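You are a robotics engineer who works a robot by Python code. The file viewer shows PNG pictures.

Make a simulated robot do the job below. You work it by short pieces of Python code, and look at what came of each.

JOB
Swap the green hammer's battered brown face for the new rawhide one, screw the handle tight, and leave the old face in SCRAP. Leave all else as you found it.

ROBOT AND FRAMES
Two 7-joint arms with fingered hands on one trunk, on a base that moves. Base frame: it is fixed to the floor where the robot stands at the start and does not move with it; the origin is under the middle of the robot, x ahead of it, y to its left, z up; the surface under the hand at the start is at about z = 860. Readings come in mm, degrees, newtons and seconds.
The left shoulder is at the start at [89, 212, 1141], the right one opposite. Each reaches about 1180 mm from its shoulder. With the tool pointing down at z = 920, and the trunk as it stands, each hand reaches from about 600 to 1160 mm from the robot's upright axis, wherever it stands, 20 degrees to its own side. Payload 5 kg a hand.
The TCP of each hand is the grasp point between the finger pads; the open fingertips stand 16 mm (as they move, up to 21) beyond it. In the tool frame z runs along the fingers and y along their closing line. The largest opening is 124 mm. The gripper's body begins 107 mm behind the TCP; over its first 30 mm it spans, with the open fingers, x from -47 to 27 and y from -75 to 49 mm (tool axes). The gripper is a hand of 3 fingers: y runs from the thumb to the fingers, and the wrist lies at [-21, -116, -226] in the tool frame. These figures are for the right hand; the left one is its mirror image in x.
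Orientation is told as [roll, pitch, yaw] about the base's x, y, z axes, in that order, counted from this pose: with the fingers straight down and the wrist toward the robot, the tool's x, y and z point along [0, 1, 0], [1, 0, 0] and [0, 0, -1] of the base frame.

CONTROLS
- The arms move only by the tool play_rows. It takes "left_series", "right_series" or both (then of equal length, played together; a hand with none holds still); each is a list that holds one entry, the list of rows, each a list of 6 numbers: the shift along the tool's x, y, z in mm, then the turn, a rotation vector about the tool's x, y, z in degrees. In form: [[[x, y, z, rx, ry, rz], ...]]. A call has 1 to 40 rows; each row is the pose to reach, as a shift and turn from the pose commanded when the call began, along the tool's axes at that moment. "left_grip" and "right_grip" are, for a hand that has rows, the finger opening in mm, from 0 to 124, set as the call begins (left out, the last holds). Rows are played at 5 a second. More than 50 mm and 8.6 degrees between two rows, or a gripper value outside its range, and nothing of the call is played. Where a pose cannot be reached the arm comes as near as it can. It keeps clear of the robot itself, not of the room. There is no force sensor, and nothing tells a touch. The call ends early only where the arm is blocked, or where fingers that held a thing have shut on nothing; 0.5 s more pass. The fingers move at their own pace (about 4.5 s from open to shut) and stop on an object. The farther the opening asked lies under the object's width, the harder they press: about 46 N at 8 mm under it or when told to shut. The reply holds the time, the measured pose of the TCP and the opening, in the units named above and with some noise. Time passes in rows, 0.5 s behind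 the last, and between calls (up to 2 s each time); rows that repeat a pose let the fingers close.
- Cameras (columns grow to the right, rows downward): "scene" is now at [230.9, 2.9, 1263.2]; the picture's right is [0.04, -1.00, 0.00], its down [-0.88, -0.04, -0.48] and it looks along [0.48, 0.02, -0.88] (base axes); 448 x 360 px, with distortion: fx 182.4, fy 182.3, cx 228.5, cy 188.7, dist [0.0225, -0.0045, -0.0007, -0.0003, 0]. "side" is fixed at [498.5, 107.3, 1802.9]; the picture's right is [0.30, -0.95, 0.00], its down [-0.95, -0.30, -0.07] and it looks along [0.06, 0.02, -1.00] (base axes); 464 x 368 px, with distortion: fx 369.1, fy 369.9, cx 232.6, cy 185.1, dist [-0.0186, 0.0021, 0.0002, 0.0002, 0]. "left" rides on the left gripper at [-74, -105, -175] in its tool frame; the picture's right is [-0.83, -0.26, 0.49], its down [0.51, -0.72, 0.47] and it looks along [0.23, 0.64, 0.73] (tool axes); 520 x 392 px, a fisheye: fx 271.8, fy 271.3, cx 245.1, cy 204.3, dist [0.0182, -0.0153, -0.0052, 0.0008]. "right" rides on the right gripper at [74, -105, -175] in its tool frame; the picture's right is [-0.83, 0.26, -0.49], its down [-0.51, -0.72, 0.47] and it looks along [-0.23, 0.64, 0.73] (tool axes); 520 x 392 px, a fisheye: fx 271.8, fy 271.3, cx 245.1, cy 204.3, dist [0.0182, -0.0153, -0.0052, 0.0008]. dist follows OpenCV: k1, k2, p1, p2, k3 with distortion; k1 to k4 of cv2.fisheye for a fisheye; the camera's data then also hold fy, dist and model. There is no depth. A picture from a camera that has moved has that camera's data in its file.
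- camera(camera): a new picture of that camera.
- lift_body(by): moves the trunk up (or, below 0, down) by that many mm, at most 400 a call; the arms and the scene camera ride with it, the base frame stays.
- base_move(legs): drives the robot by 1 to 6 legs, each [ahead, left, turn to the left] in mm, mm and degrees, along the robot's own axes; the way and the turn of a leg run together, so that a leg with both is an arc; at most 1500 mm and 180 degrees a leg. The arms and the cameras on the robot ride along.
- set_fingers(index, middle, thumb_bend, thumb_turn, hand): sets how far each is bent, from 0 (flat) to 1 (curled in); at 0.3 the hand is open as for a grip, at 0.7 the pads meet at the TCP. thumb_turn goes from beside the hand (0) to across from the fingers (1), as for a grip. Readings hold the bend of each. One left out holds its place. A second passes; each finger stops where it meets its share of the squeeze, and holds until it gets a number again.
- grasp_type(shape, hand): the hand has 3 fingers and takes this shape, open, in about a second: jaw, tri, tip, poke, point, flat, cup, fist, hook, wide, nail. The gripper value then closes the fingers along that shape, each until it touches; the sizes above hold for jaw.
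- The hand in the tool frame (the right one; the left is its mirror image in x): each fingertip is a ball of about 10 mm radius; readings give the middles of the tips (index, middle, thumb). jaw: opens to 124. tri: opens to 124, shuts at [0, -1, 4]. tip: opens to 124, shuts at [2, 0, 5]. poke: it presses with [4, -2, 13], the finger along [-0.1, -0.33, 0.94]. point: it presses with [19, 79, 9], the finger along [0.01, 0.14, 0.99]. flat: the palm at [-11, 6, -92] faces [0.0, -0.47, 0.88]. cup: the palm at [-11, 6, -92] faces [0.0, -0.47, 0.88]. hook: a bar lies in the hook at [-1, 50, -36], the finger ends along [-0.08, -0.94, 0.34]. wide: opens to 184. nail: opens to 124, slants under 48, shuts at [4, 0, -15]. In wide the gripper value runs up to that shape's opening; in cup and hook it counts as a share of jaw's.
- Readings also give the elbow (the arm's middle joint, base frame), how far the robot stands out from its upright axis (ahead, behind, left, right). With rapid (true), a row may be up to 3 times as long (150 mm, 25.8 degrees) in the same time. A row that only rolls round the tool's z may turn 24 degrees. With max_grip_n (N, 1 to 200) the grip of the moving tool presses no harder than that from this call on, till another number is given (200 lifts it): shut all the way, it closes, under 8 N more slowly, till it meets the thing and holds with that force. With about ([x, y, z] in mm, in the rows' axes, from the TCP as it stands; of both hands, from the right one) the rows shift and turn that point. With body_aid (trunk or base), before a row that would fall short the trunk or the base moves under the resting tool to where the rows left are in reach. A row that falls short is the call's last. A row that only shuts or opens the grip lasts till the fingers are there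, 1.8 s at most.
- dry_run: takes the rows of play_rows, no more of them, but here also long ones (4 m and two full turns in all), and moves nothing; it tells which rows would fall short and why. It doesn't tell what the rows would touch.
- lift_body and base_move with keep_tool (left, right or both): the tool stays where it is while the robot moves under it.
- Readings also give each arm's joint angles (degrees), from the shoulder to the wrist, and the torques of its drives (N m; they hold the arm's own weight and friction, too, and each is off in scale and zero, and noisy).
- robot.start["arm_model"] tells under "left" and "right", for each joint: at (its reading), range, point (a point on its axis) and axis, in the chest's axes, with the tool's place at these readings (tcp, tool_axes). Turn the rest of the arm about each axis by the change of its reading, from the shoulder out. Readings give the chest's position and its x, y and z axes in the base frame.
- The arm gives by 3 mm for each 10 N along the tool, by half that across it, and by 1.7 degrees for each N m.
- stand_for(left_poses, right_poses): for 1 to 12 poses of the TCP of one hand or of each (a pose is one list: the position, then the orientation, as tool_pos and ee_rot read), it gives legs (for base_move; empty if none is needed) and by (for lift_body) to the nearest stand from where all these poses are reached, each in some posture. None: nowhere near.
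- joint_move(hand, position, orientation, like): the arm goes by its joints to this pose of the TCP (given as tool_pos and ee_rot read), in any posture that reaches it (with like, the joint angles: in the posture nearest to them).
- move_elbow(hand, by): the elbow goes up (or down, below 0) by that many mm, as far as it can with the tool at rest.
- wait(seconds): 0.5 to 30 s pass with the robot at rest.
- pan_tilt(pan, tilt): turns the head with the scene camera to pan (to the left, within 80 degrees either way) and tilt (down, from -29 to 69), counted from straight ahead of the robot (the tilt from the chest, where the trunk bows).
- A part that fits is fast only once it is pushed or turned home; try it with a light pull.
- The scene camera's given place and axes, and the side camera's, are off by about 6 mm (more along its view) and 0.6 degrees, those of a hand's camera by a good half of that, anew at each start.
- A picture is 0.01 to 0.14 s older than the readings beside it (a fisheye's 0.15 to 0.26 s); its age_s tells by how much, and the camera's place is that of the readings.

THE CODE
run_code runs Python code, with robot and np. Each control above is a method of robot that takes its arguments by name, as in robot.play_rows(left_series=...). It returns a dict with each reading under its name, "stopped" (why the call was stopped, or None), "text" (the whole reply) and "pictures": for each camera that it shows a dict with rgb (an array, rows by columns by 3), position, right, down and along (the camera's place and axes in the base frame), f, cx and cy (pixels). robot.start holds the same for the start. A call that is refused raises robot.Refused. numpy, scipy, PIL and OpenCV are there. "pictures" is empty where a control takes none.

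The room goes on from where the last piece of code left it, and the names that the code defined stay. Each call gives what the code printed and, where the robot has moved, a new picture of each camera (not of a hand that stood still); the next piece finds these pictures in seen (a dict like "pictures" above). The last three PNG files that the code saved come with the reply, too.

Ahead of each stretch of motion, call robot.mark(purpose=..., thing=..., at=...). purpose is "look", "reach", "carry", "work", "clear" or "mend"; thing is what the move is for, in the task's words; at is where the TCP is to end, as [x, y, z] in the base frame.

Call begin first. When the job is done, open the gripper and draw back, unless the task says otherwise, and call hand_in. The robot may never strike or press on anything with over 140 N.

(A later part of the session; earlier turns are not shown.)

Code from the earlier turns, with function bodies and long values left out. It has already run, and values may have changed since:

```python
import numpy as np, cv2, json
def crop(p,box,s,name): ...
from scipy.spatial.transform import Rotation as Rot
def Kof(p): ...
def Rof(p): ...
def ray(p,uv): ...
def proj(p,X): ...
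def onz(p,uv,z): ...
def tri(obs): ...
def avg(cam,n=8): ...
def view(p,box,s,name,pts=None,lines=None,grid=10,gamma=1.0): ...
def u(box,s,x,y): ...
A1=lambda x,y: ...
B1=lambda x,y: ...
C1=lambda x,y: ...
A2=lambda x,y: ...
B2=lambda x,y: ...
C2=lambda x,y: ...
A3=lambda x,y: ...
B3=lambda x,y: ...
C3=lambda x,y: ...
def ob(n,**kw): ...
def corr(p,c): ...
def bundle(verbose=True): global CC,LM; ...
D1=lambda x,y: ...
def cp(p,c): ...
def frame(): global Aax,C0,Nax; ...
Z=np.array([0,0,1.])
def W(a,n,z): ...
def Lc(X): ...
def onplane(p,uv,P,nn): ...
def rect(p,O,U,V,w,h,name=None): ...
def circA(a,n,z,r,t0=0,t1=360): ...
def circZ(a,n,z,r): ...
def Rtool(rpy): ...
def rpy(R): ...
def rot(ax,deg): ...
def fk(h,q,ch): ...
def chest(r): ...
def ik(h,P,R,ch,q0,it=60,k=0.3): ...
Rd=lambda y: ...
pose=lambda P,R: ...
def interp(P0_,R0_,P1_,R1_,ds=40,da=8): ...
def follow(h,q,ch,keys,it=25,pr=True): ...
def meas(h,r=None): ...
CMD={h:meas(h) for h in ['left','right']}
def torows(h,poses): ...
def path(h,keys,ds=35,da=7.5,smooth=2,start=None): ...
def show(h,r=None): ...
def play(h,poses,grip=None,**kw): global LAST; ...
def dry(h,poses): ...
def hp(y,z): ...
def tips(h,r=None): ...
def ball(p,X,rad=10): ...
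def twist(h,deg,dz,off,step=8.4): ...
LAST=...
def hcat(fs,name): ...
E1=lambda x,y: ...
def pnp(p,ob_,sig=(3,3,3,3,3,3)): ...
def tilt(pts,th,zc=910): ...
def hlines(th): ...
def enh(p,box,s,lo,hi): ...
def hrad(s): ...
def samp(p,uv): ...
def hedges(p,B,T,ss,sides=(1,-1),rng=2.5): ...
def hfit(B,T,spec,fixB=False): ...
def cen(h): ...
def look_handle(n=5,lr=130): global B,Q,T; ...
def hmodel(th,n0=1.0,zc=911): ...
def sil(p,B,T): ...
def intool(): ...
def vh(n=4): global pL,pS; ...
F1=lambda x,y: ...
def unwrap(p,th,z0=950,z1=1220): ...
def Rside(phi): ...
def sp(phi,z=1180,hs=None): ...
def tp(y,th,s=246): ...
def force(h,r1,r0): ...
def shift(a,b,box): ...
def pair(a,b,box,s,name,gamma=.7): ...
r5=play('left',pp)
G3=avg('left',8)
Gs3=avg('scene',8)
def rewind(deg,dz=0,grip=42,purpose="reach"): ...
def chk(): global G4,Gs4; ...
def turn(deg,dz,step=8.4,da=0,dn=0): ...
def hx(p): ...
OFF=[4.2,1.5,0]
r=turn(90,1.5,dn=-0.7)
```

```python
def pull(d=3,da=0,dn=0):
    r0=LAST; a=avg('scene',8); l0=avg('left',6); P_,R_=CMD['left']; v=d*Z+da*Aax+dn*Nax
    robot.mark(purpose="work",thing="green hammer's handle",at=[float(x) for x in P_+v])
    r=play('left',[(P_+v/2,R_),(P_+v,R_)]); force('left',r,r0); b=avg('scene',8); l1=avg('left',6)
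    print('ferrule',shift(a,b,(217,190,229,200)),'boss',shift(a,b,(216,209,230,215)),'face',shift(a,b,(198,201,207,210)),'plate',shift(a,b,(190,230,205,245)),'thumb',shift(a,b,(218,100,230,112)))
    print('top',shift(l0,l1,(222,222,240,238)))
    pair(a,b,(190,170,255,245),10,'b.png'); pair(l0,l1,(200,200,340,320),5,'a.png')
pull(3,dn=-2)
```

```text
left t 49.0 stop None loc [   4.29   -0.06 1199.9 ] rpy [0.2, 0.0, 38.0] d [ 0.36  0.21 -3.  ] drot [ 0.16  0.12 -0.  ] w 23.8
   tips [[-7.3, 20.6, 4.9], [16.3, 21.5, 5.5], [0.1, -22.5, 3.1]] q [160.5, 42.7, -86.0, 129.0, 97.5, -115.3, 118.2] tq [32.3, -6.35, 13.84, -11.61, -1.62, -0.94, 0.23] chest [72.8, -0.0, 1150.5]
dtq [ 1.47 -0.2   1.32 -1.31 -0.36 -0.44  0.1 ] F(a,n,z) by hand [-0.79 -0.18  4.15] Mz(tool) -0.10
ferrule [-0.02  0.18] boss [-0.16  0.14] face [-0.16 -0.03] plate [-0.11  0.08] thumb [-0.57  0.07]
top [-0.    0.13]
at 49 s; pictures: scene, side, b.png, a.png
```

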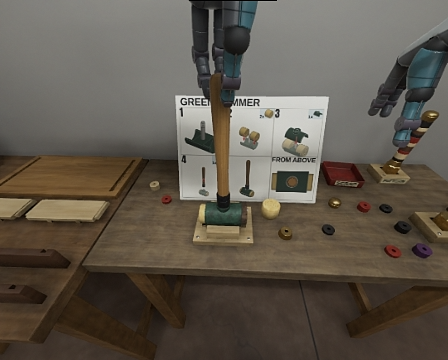

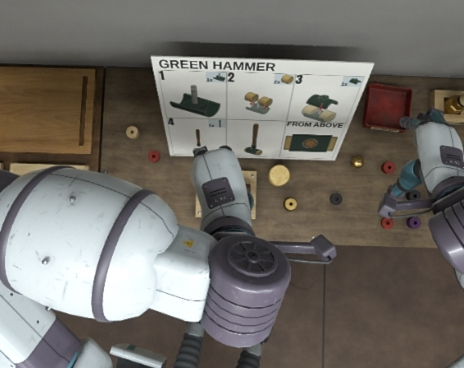

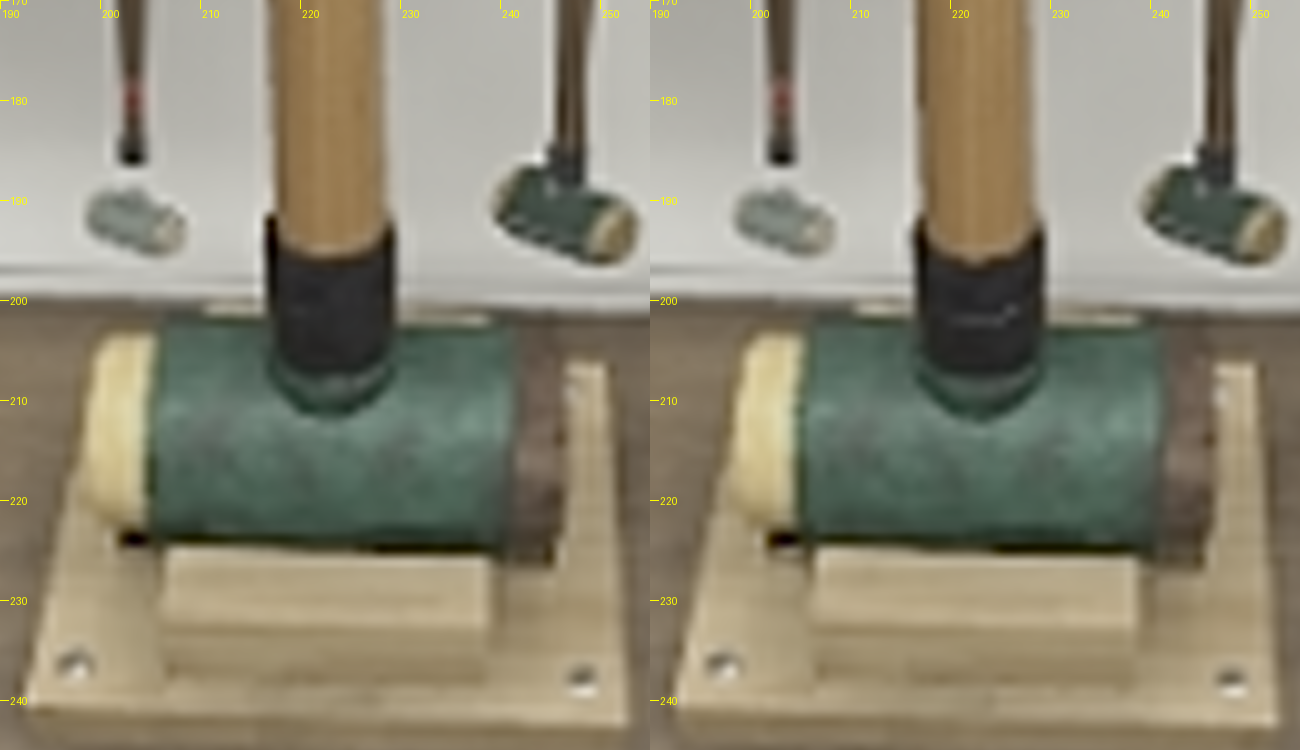

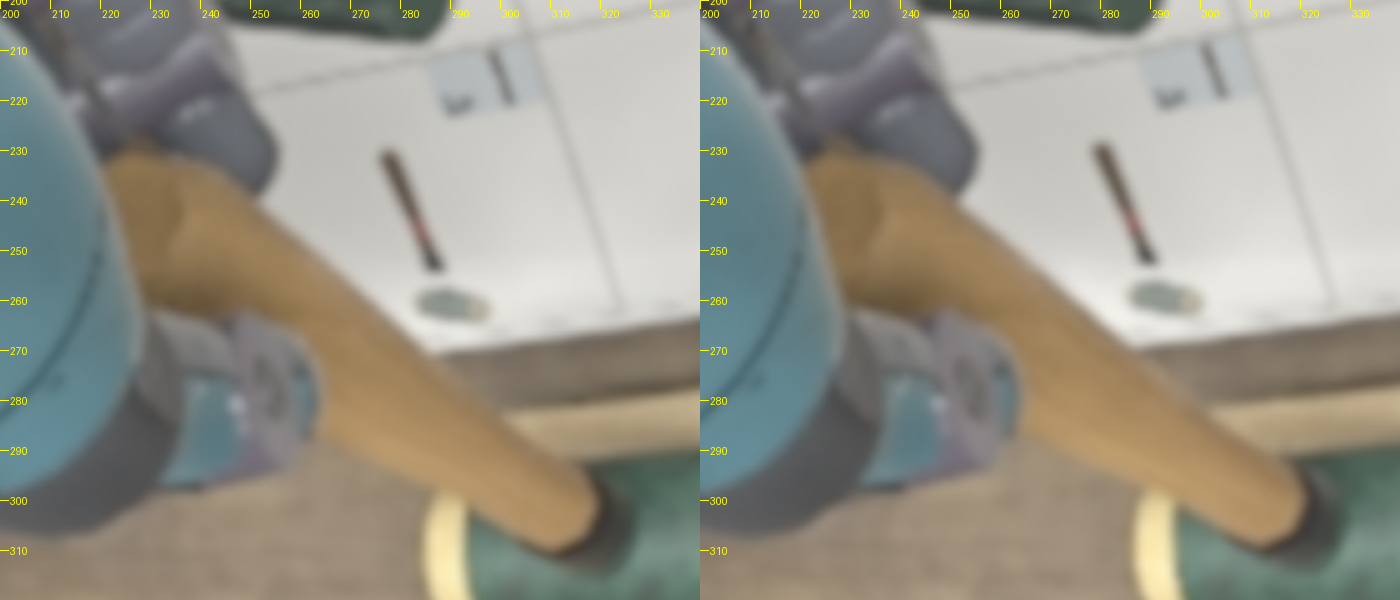

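```python
AXC=W(-0.4,-0.4,0); OFF=np.array([3.0,1.5,0])
def arc(y0,y1,z1,step=8.4,early=False,off=None):
    off=OFF if off is None else off
    P,R=CMD['left']; c0=P+R@off; c1=np.array([AXC[0],AXC[1],z1])
    n=int(np.ceil(abs(y1-y0)/step))+1; w=np.ones(n); w[0]=w[-1]=.5; s=np.cumsum(w)/w.sum()
    Rerr=Rot.from_matrix(R@Rd(y0).T).as_rotvec(); out=[]
    for t in s:
        k=min(1,t*4); Rr=Rot.from_rotvec(Rerr*(1-k)).as_matrix()@Rd(y0+(y1-y0)*t)
        c=c0+(c1-c0)*np.array([k,k,k if early else t]); out.append((c-Rr@off,Rr))
    return out
def rewind(y0,y1,z,relax=0):
    P,R=CMD['left']; old=CMD['left']; CMD['left']=(P+relax*Z,R); pp=[CMD['left']]*2+arc(y0,y1,z); CMD['left']=old
    robot.mark(purpose="reach",thing="green hammer's handle",at=[float(v) for v in pp[-1][0]])
    return play('left',pp,grip=42)
def stroke(y0,y1,z,**kw):
    pp=arc(y0,y1,z,**kw)
    robot.mark(purpose="work",thing="green hammer's handle",at=[float(v) for v in pp[-1][0]])
    r=play('left',pp); print(cen('left')); return r
r=rewind(38,-142,1198.5,relax=-3)
r=play('left',[CMD['left']],grip=19); print(cen('left'))
r=stroke(-142,-82,1199.5); chk(); hx(G4)
```

```text
left t 54.5 stop None loc [  -5.34   -1.12 1199.8 ] rpy [0.2, 0.1, -141.9] d [-1.6  -0.96  1.3 ] drot [-0.1 -0.2  0.1] w 42.3
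   tips [[-9.6, 29.9, 4.5], [15.8, 30.4, 5.6], [0.2, -31.0, 3.6]] q [129.6, 44.3, -61.2, 106.1, 142.0, -105.3, -60.1] tq [35.94, -2.39, 13.26, -4.23, 1.08, 0.48, 0.07] chest [71.8, 0.0, 1149.9]
left t 55.9 stop None loc [  -4.19   -0.71 1199.3 ] rpy [0.2, 0.0, -142.0] d [-0.45 -0.55  0.8 ] drot [-0.16 -0.12 -0.  ] w 24.1
   tips [[-9.0, 20.3, 4.9], [16.7, 21.9, 5.0], [0.3, -21.9, 2.8]] q [129.5, 44.2, -61.2, 106.0, 142.0, -105.3, -60.2] tq [37.9, -2.04, 13.77, -4.51, 1.24, 0.53, 0.21] chest [72.1, -0.2, 1149.8]
(array([5.08, 1.28]), np.float64(23.667596255119847))
left t 58.2 stop None loc [  -1.98   -3.19 1199.9 ] rpy [-0.2, -0.3, -81.8] d [ 0.3  -0.02  0.4 ] drot [-0.33  0.16  0.2 ] w 22.9
   tips [[-7.7, 20.4, 4.9], [16.7, 21.9, 5.0], [0.3, -21.9, 2.8]] q [136.9, 58.4, -66.3, 119.7, 123.7, -79.5, -12.0] tq [31.72, -4.53, 15.43, -7.77, 0.46, 1.6, 0.18] chest [72.1, 0.8, 1150.8]
(array([5.74, 1.03]), np.float64(23.570256719252235))
top [7.17 4.41]
ferrule [-0.04 -0.79] boss [-0.05 -0.24] plate [-0.01 -0.09]
handle x in tool 4.7 [-0.   1.3  3.   4.7  4.7  4.5  4.6  4.8  5.   4.7  4.9  4.9  4.8]
at 58 s; pictures: scene, left, side, a.png, b.png
```

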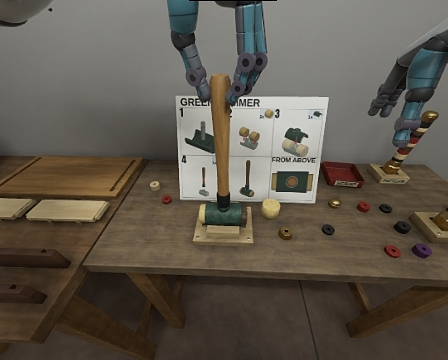

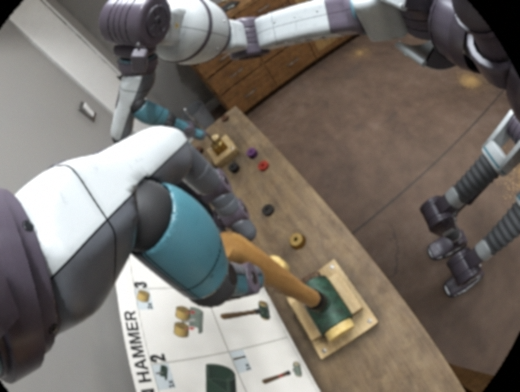

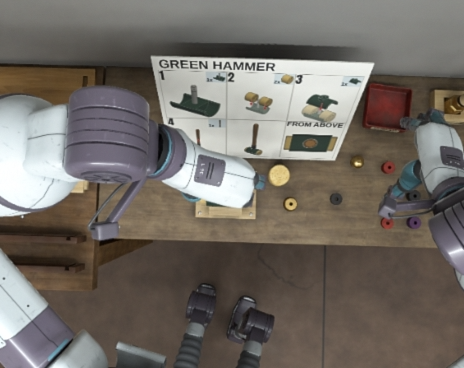

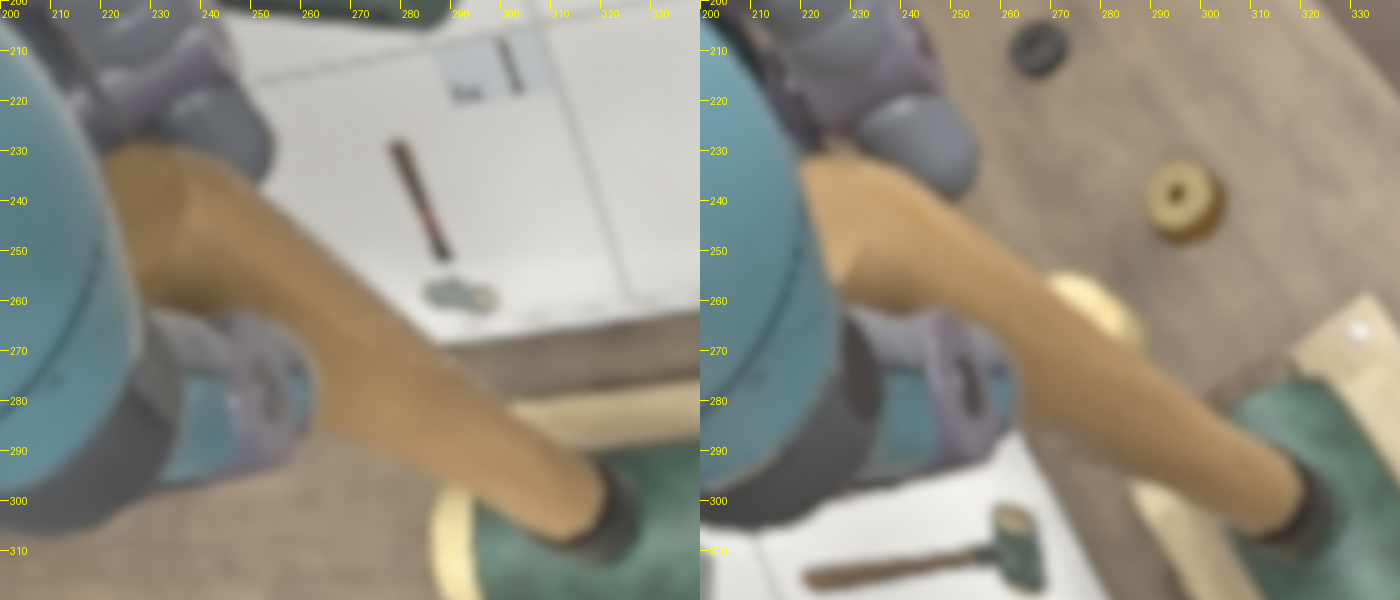

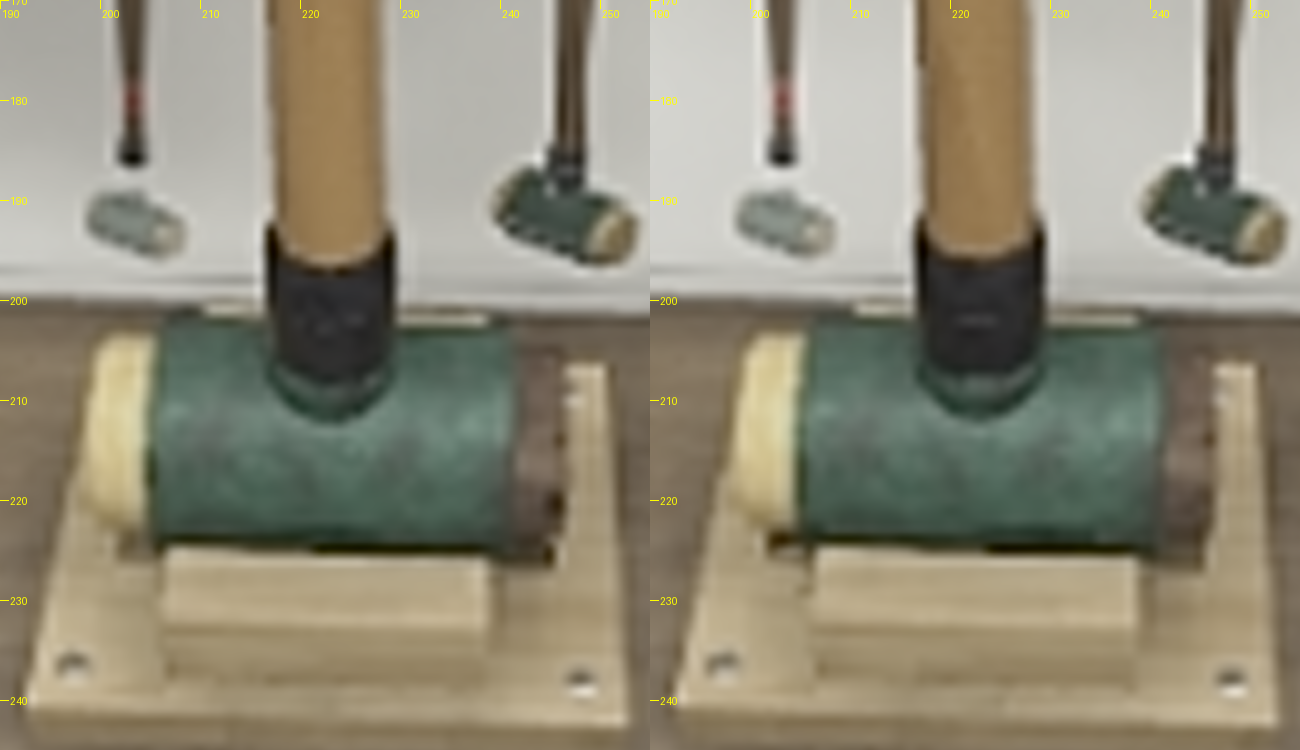

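```python
r=stroke(-82,38,1203.5,off=np.array([4,1.5,0])); chk(); hx(G4); force('left',r,r5)
```

```text
left t 61.7 stop None loc [   5.42   -1.61 1200.9 ] rpy [-0.2, 0.3, 38.2] d [ 1.55 -1.36 -2.6 ] drot [-0.34  0.11  0.2 ] w 22.6
   tips [[-7.7, 20.4, 4.9], [16.7, 21.9, 5.0], [0.3, -21.9, 2.8]] q [160.7, 42.7, -86.0, 128.9, 97.9, -114.9, 118.6] tq [32.1, -5.52, 14.16, -11.27, -1.93, -1.05, 0.17] chest [71.7, 0.6, 1150.6]
(array([5.74, 1.03]), np.float64(23.570256719252235))
top [0.55 2.34]
ferrule [-0.2  -0.77] boss [-0.26 -0.15] plate [-0.11 -0.14]
handle x in tool 5.3 [5.7 5.6 5.7 5.5 5.4 5.1 5.3 5.2 5.3 5.3 4.2 5.  4.7]
dtq [ 1.91  0.96  1.53 -0.51 -0.75 -0.34  0.02] F(a,n,z) by hand [-0.73  1.37  4.42] Mz(tool) 0.08
at 62 s; pictures: scene, left, side, a.png, b.png
```

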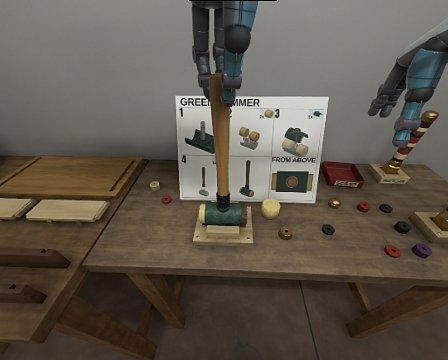

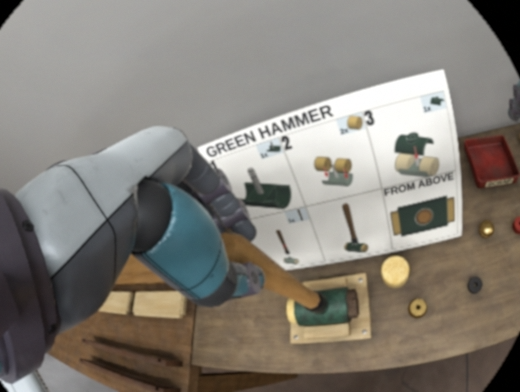

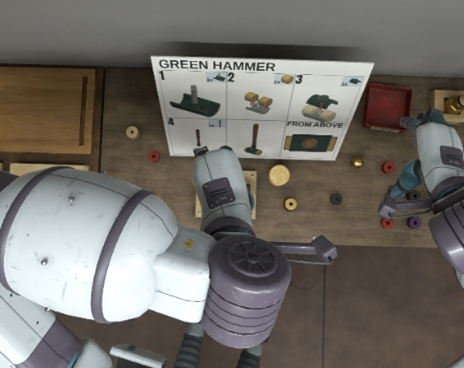

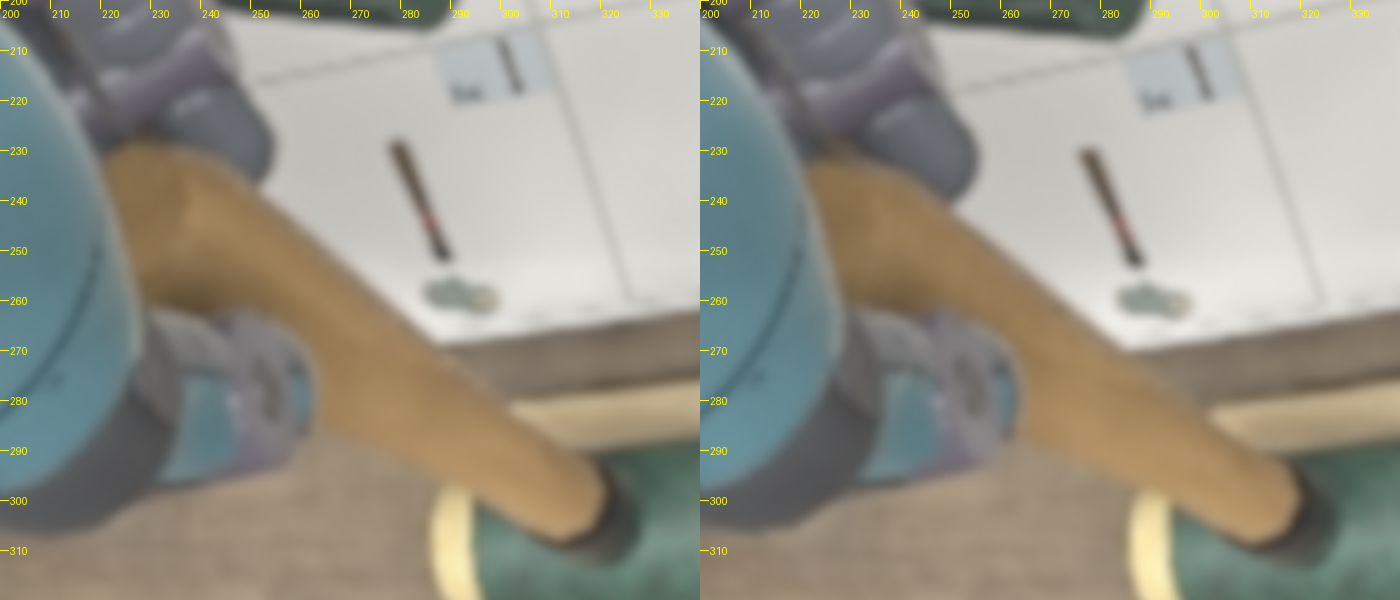

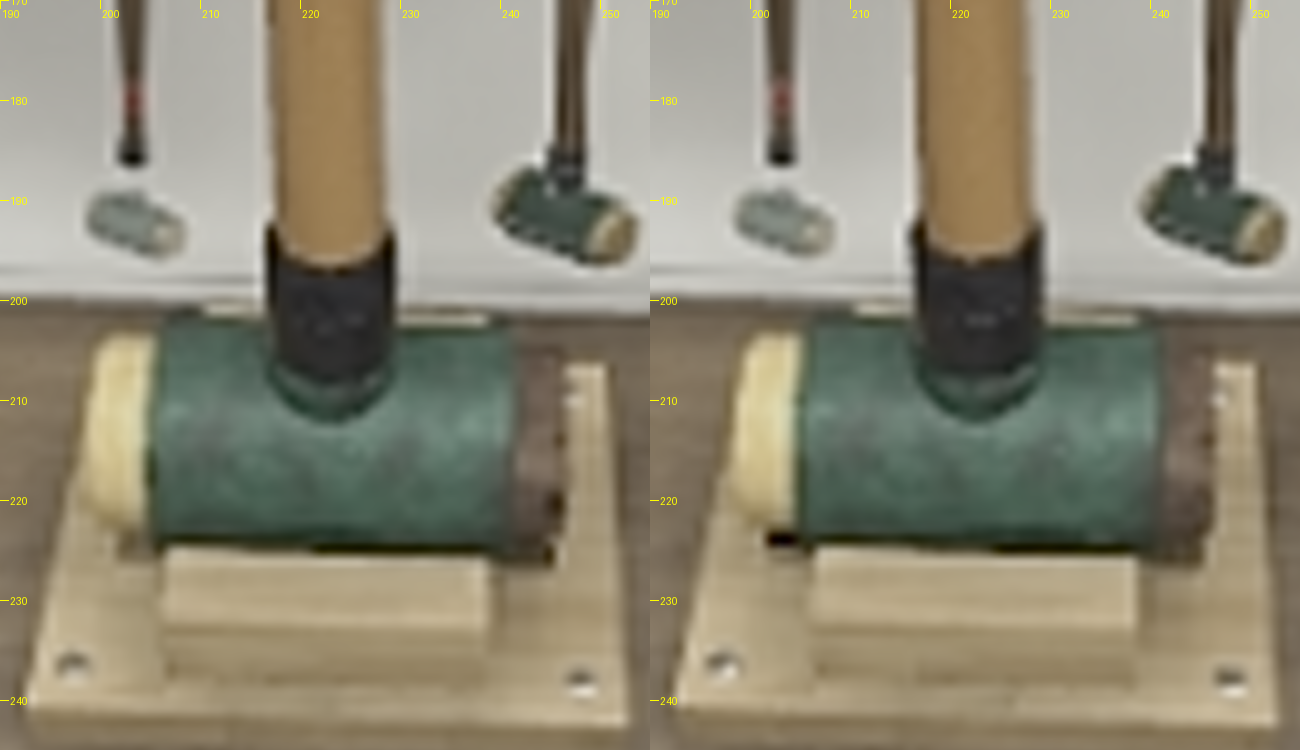

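```python
AXC=W(0.2,-0.5,0); OFF=np.array([2.7,1.5,0])
r=rewind(38,-142,1199,relax=-3)
r=play('left',[CMD['left']],grip=19); print(cen('left'))
r=stroke(-142,38,1204,off=np.array([3.3,1.5,0])); chk(); hx(G4); force('left',r,r5)
```

```text
left t 67.1 stop None loc [  -3.13    0.13 1198.8 ] rpy [0.3, -0.1, -142.1] d [-0.26  0.28 -0.2 ] drot [-0.3  -0.11 -0.1 ] w 40.9
   tips [[-9.1, 29.9, 4.7], [15.7, 30.8, 5.3], [-0.9, -31.9, 3.8]] q [129.0, 43.9, -60.6, 105.9, 141.8, -105.5, -60.1] tq [37.13, -1.05, 13.79, -3.81, 1.28, 0.52, 0.15] chest [71.7, 0.6, 1150.9]
left t 68.5 stop None loc [  -3.45   -0.29 1198.6 ] rpy [0.1, -0.1, -142.0] d [-0.59 -0.15 -0.4 ] drot [-0.14  0.02  0.  ] w 25.2
   tips [[-8.0, 21.9, 5.6], [15.4, 20.9, 3.8], [-0.1, -22.5, 3.5]] q [129.1, 43.9, -60.7, 105.9, 141.7, -105.5, -59.9] tq [38.13, -0.93, 13.83, -4.24, 0.98, 0.35, 0.05] chest [71.8, -0.9, 1150.9]
(array([2.82, 0.92]), np.float64(23.605156435516644))
left t 73.5 stop None loc [   3.27    0.02 1202.1 ] rpy [0.0, 0.1, 38.0] d [-0.55  0.64 -1.9 ] drot [-0.06  0.08  0.  ] w 25.0
   tips [[-8.6, 20.4, 4.6], [15.4, 20.9, 3.8], [-0.1, -22.5, 3.5]] q [160.9, 42.7, -86.2, 128.9, 97.8, -115.1, 118.4] tq [32.71, -5.24, 13.99, -11.72, -1.71, -0.62, 0.18] chest [72.8, -0.4, 1150.6]
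(array([3.82, 0.57]), np.float64(23.398857892618036))
top [-0.04  0.79]
ferrule [-0.07 -1.09] boss [-0.11 -0.16] plate [-0.08 -0.05]
handle x in tool 3.8 [4.7 4.5 4.4 4.3 4.  3.8 3.8 3.7 3.6 3.8 3.3 3.4 3.2]
dtq [ 2.52  1.24  1.36 -0.96 -0.53  0.09  0.03] F(a,n,z) by hand [0.72 0.35 4.19] Mz(tool) 0.08
at 73 s; pictures: scene, side, a.png, b.png
```

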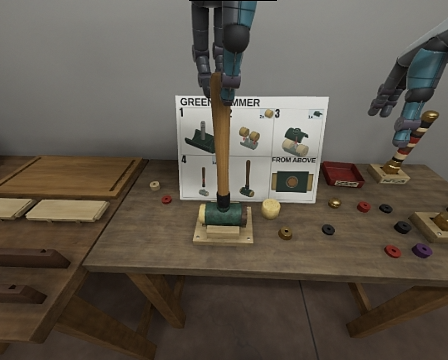

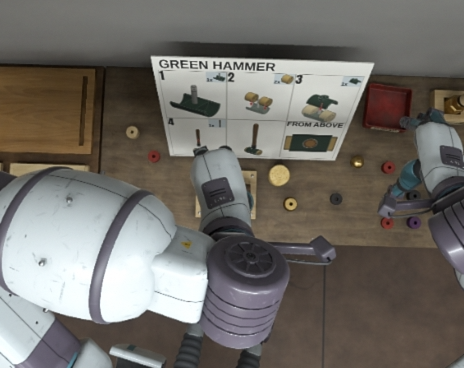

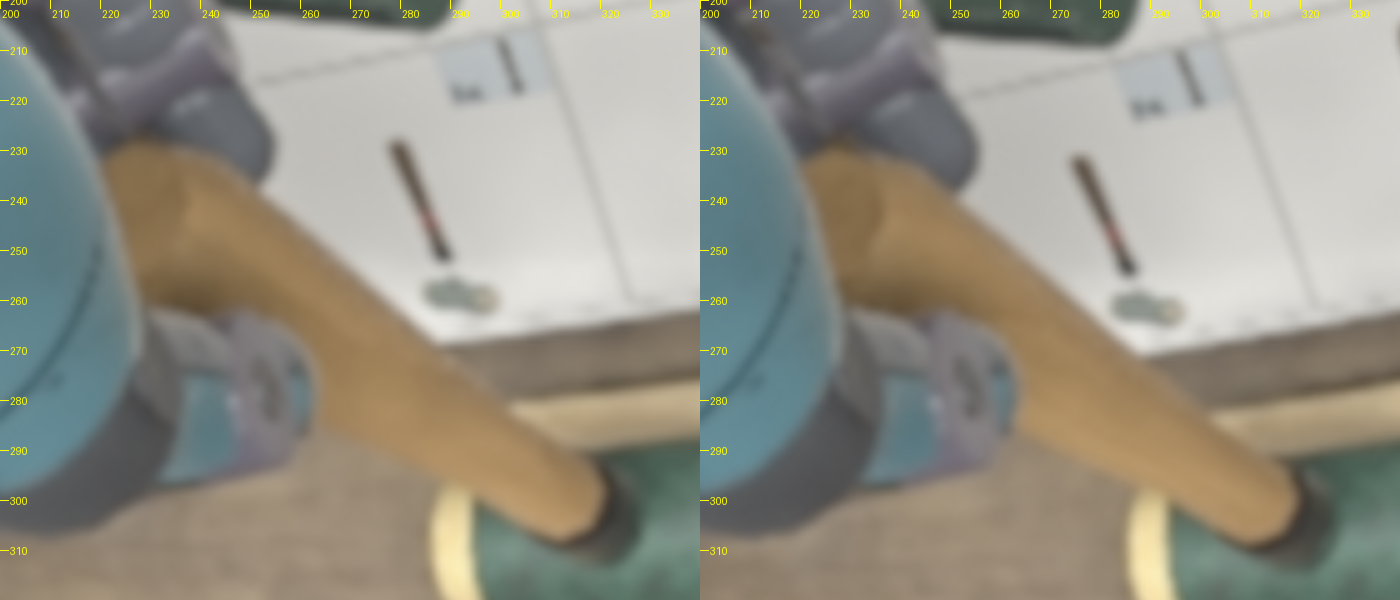

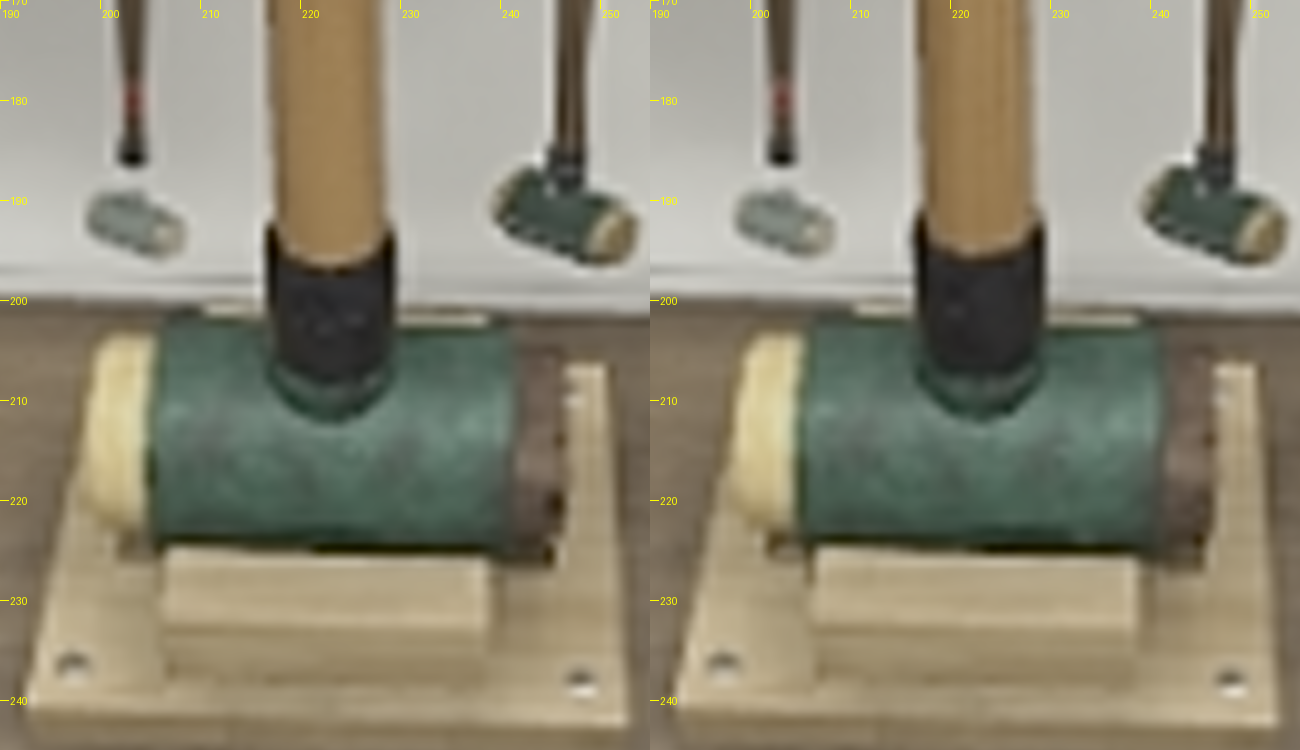

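```python
r=rewind(38,-142,1200,relax=-3)
r=play('left',[CMD['left']],grip=19); print(cen('left'))
r=stroke(-142,38,1205,off=np.array([3.3,1.5,0])); chk(); hx(G4); force('left',r,r5)
```

```text
left t 78.9 stop None loc [  -4.71   -1.09 1201.4 ] rpy [0.0, 0.0, -142.0] d [-1.84 -0.94  1.4 ] drot [0. 0. 0.] w 43.1
   tips [[-8.4, 30.1, 4.7], [16.4, 31.5, 4.8], [0.2, -30.4, 2.8]] q [129.4, 44.1, -61.1, 105.9, 142.0, -105.4, -60.0] tq [37.53, -2.32, 13.08, -4.12, 1.09, 0.49, 0.19] chest [71.3, 0.9, 1151.6]
left t 80.4 stop None loc [  -4.57   -1.33 1201.7 ] rpy [0.0, 0.0, -142.0] d [-1.7  -1.19  1.7 ] drot [0. 0. 0.] w 24.1
   tips [[-8.3, 19.0, 4.4], [14.9, 21.4, 5.0], [-0.2, -23.4, 2.9]] q [129.4, 44.1, -61.1, 105.9, 142.0, -105.4, -60.0] tq [37.35, -2.17, 13.38, -3.96, 1.05, 0.53, 0.1] chest [71.2, 0.9, 1151.6]
(array([ 5.43, -0.35]), np.float64(23.725192012248772))
left t 85.5 stop None loc [   3.86   -1.6  1203.3 ] rpy [0.0, 0.0, 38.0] d [ 0.04 -0.97 -1.7 ] drot [0. 0. 0.] w 23.1
   tips [[-9.5, 19.2, 4.8], [15.9, 20.6, 4.4], [-0.2, -23.4, 2.9]] q [160.9, 42.6, -86.0, 128.9, 97.8, -115.2, 118.4] tq [31.1, -6.3, 13.41, -10.93, -1.48, -0.73, 0.15] chest [73.1, -0.7, 1151.5]
(array([ 4.3, -0.1]), np.float64(23.72914825829266))
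top [1.13 2.37]
ferrule [-0.3  -1.12] boss [-0.26 -0.13] plate [-0.11 -0.13]
handle x in tool 5.6 [5.9 5.9 5.7 5.7 5.6 5.5 5.6 5.5 5.6 3.7 5.3 5.1 5.4]
dtq [ 0.91  0.18  0.78 -0.17 -0.3  -0.02  0.  ] F(a,n,z) by hand [0.15 0.33 2.01] Mz(tool) 0.06
at 85 s; pictures: scene, side, a.png, b.png
```

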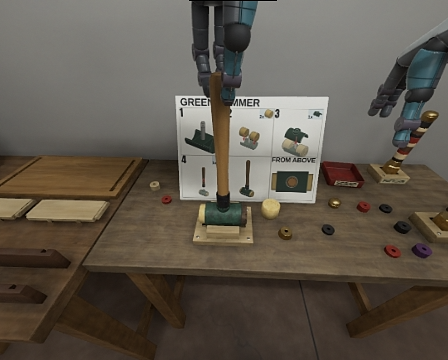

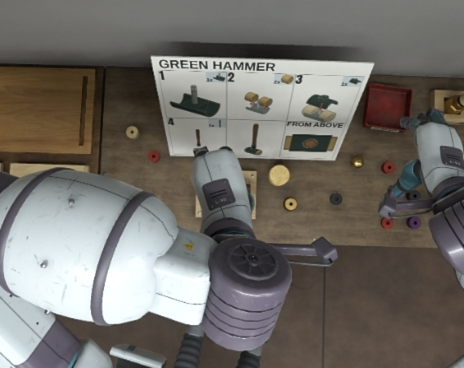

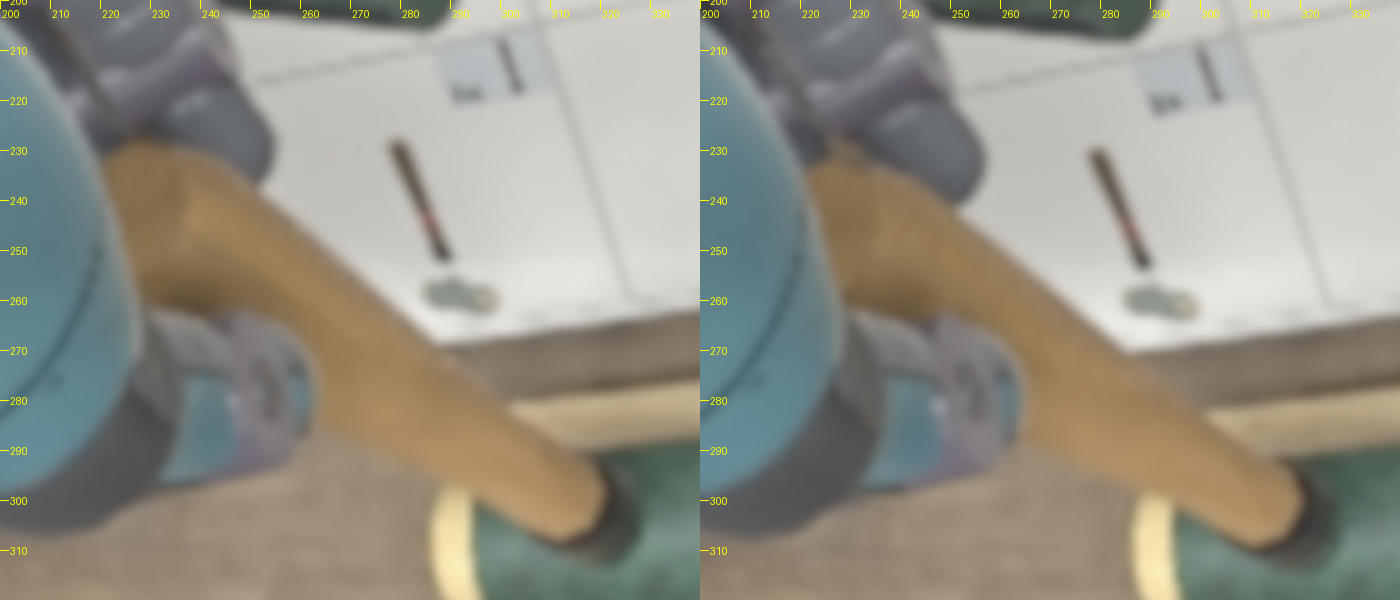

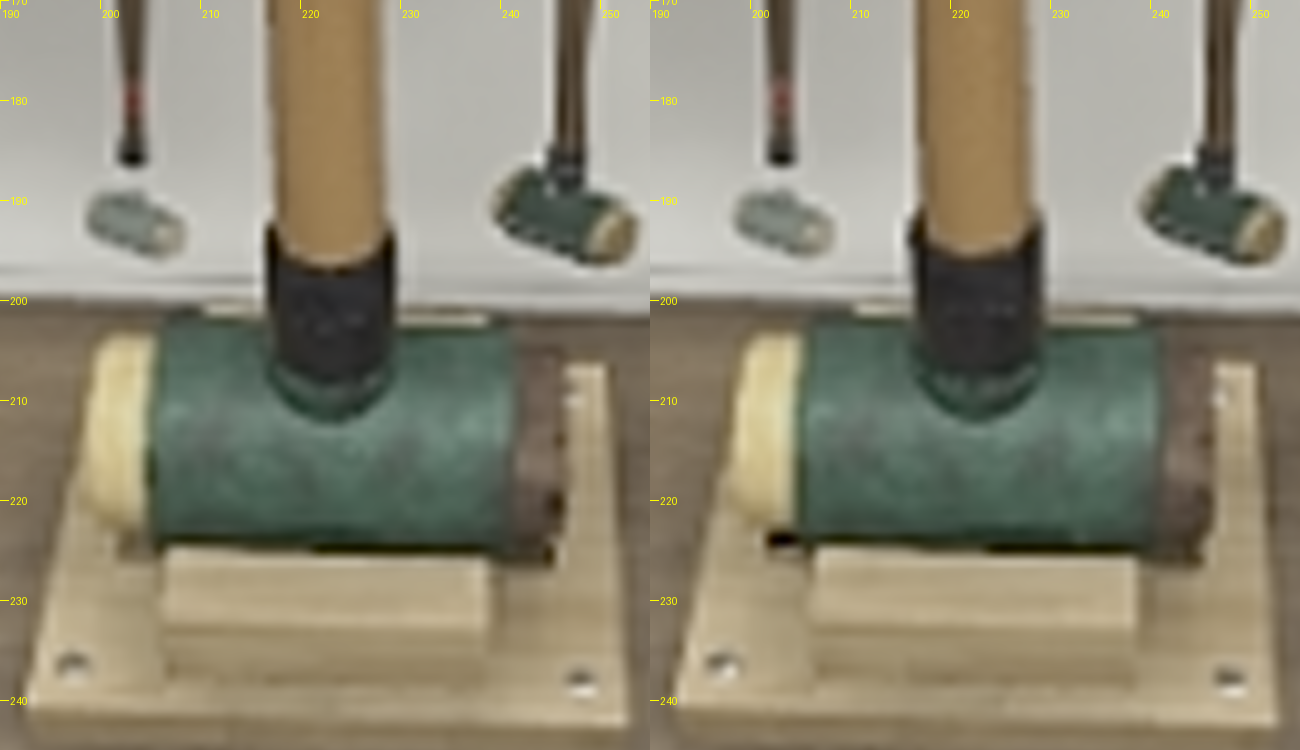

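```python
pull(3)
```

```text
left t 86.2 stop None loc [   3.45   -0.86 1205.9 ] rpy [0.0, 0.0, 38.0] d [-0.38 -0.24 -2.1 ] drot [0. 0. 0.] w 23.0
   tips [[-9.5, 19.2, 4.8], [15.9, 20.6, 4.4], [-1.2, -22.3, 3.0]] q [160.9, 42.6, -85.9, 128.6, 97.8, -115.3, 118.0] tq [32.82, -5.91, 14.17, -11.88, -1.94, -0.89, 0.15] chest [73.4, -0.6, 1151.5]
dtq [ 1.72  0.39  0.76 -0.95 -0.46 -0.16  0.  ] F(a,n,z) by hand [-0.26  0.74  3.08] Mz(tool) 0.07
ferrule [ 0.1  -0.01] boss [0.1  0.03] face [0.12 0.05] plate [0.07 0.08] thumb [ 0.05 -0.35]
top [0.28 0.53]
at 86 s; pictures: scene, side, b.png, a.png
```

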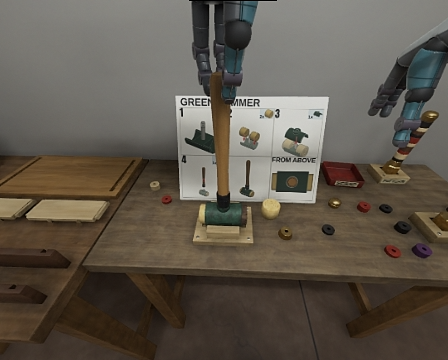

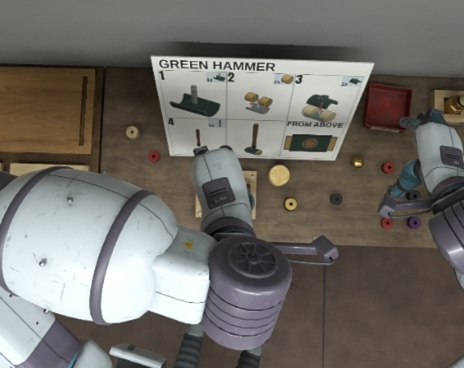

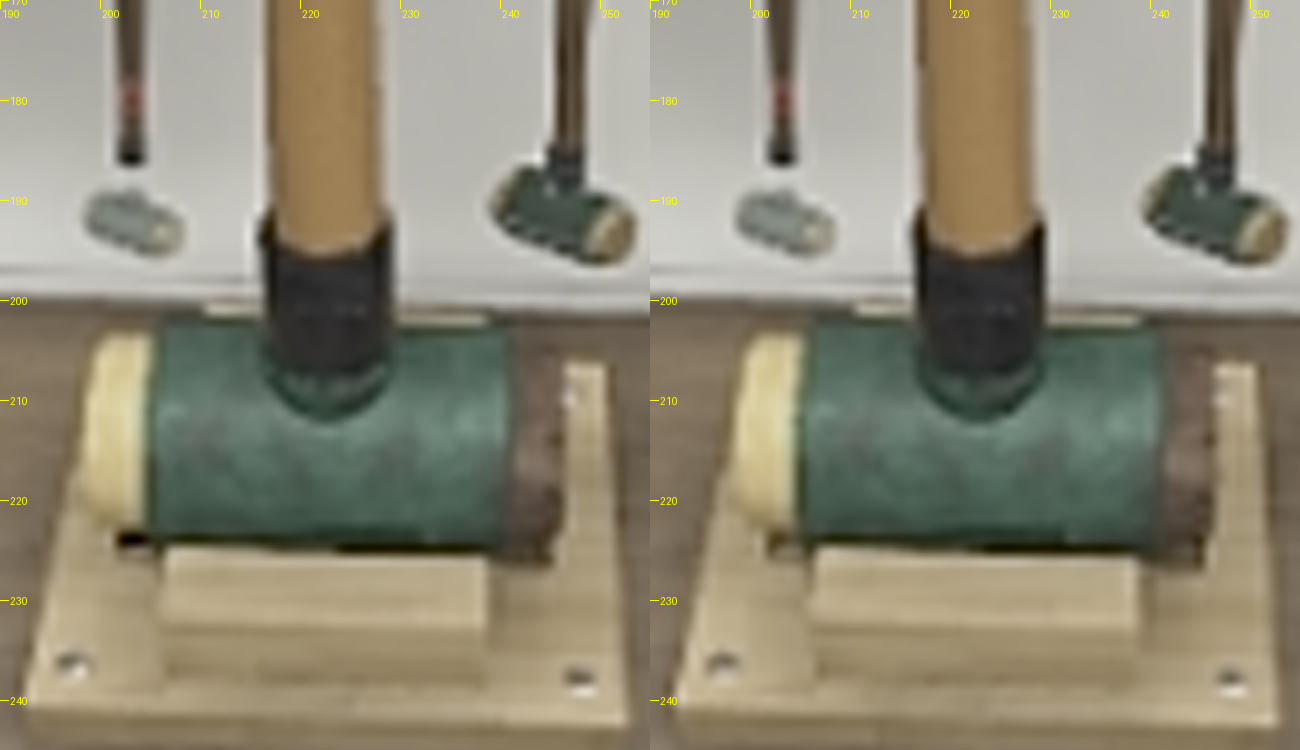

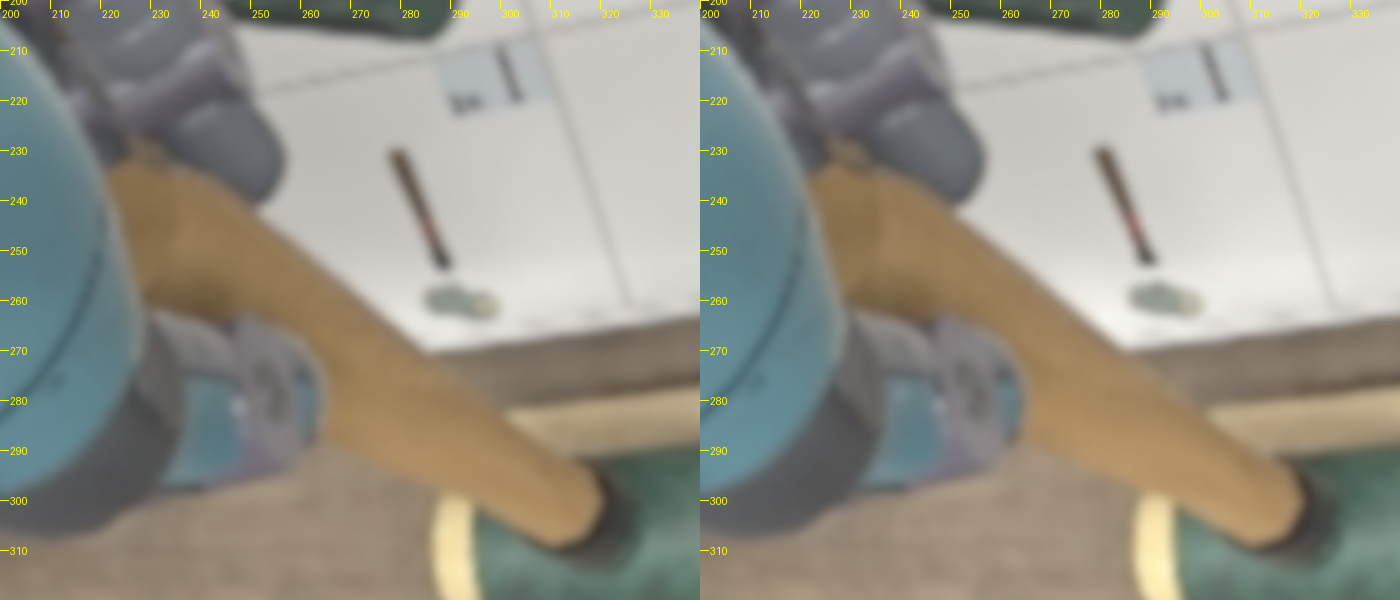

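```python
AXC=W(0.7,-0.1,0); OFF=np.array([2.5,1.5,0])
r=rewind(38,-142,1200,relax=-5)
r=play('left',[CMD['left']],grip=19); print(cen('left'))
r=stroke(-142,38,1206,off=np.array([3.3,1.5,0])); chk(); hx(G4); force('left',r,r5)
```

```text
left t 91.6 stop None loc [  -1.74    1.41 1201.8 ] rpy [0.3, -0.1, -142.1] d [0.45 1.08 1.8 ] drot [-0.3  -0.11 -0.1 ] w 41.5
   tips [[-8.2, 31.9, 4.0], [15.6, 30.9, 3.4], [0.7, -32.0, 4.1]] q [129.0, 43.7, -60.3, 105.7, 141.8, -105.8, -59.9] tq [37.44, -0.56, 13.45, -3.76, 1.19, 0.64, 0.13] chest [73.0, -0.8, 1151.7]
left t 93.1 stop None loc [  -1.87    0.93 1201.8 ] rpy [0.0, 0.1, -142.0] d [0.31 0.6  1.8 ] drot [ 0.06 -0.08 -0.  ] w 24.9
   tips [[-9.1, 20.5, 4.8], [16.2, 21.9, 3.9], [0.4, -21.7, 3.3]] q [129.1, 43.6, -60.4, 105.7, 141.7, -105.8, -59.6] tq [37.45, -1.79, 13.59, -4.43, 0.99, 0.29, 0.04] chest [72.8, -0.7, 1151.8]
(array([4.64, 1.42]), np.float64(23.511046775339715))
left t 98.1 stop None loc [   4.91    0.29 1204.4 ] rpy [-0.2, 0.1, 37.8] d [ 0.58  0.52 -1.6 ] drot [-0.22 -0.04 -0.2 ] w 23.1
   tips [[-9.1, 20.5, 4.8], [16.1, 20.5, 4.1], [0.4, -22.8, 2.8]] q [160.9, 42.8, -86.0, 128.8, 97.6, -114.9, 118.0] tq [31.43, -6.67, 14.34, -11.92, -1.81, -0.57, 0.23] chest [73.3, -0.3, 1151.3]
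(array([3.5 , 0.57]), np.float64(23.576975428466802))
top [0.7  1.65]
ferrule [-0.05 -1.7 ] boss [-0.11 -0.24] plate [-0.08 -0.06]
handle x in tool 2.2 [2.7 2.5 2.5 2.5 2.3 2.2 2.1 2.2 2.2 2.6 1.8 1.8 2. ]
dtq [ 1.24 -0.19  1.71 -1.16 -0.63  0.14  0.08] F(a,n,z) by hand [1.18 0.7  4.  ] Mz(tool) 0.04
at 98 s; pictures: scene, side, a.png, b.png
```

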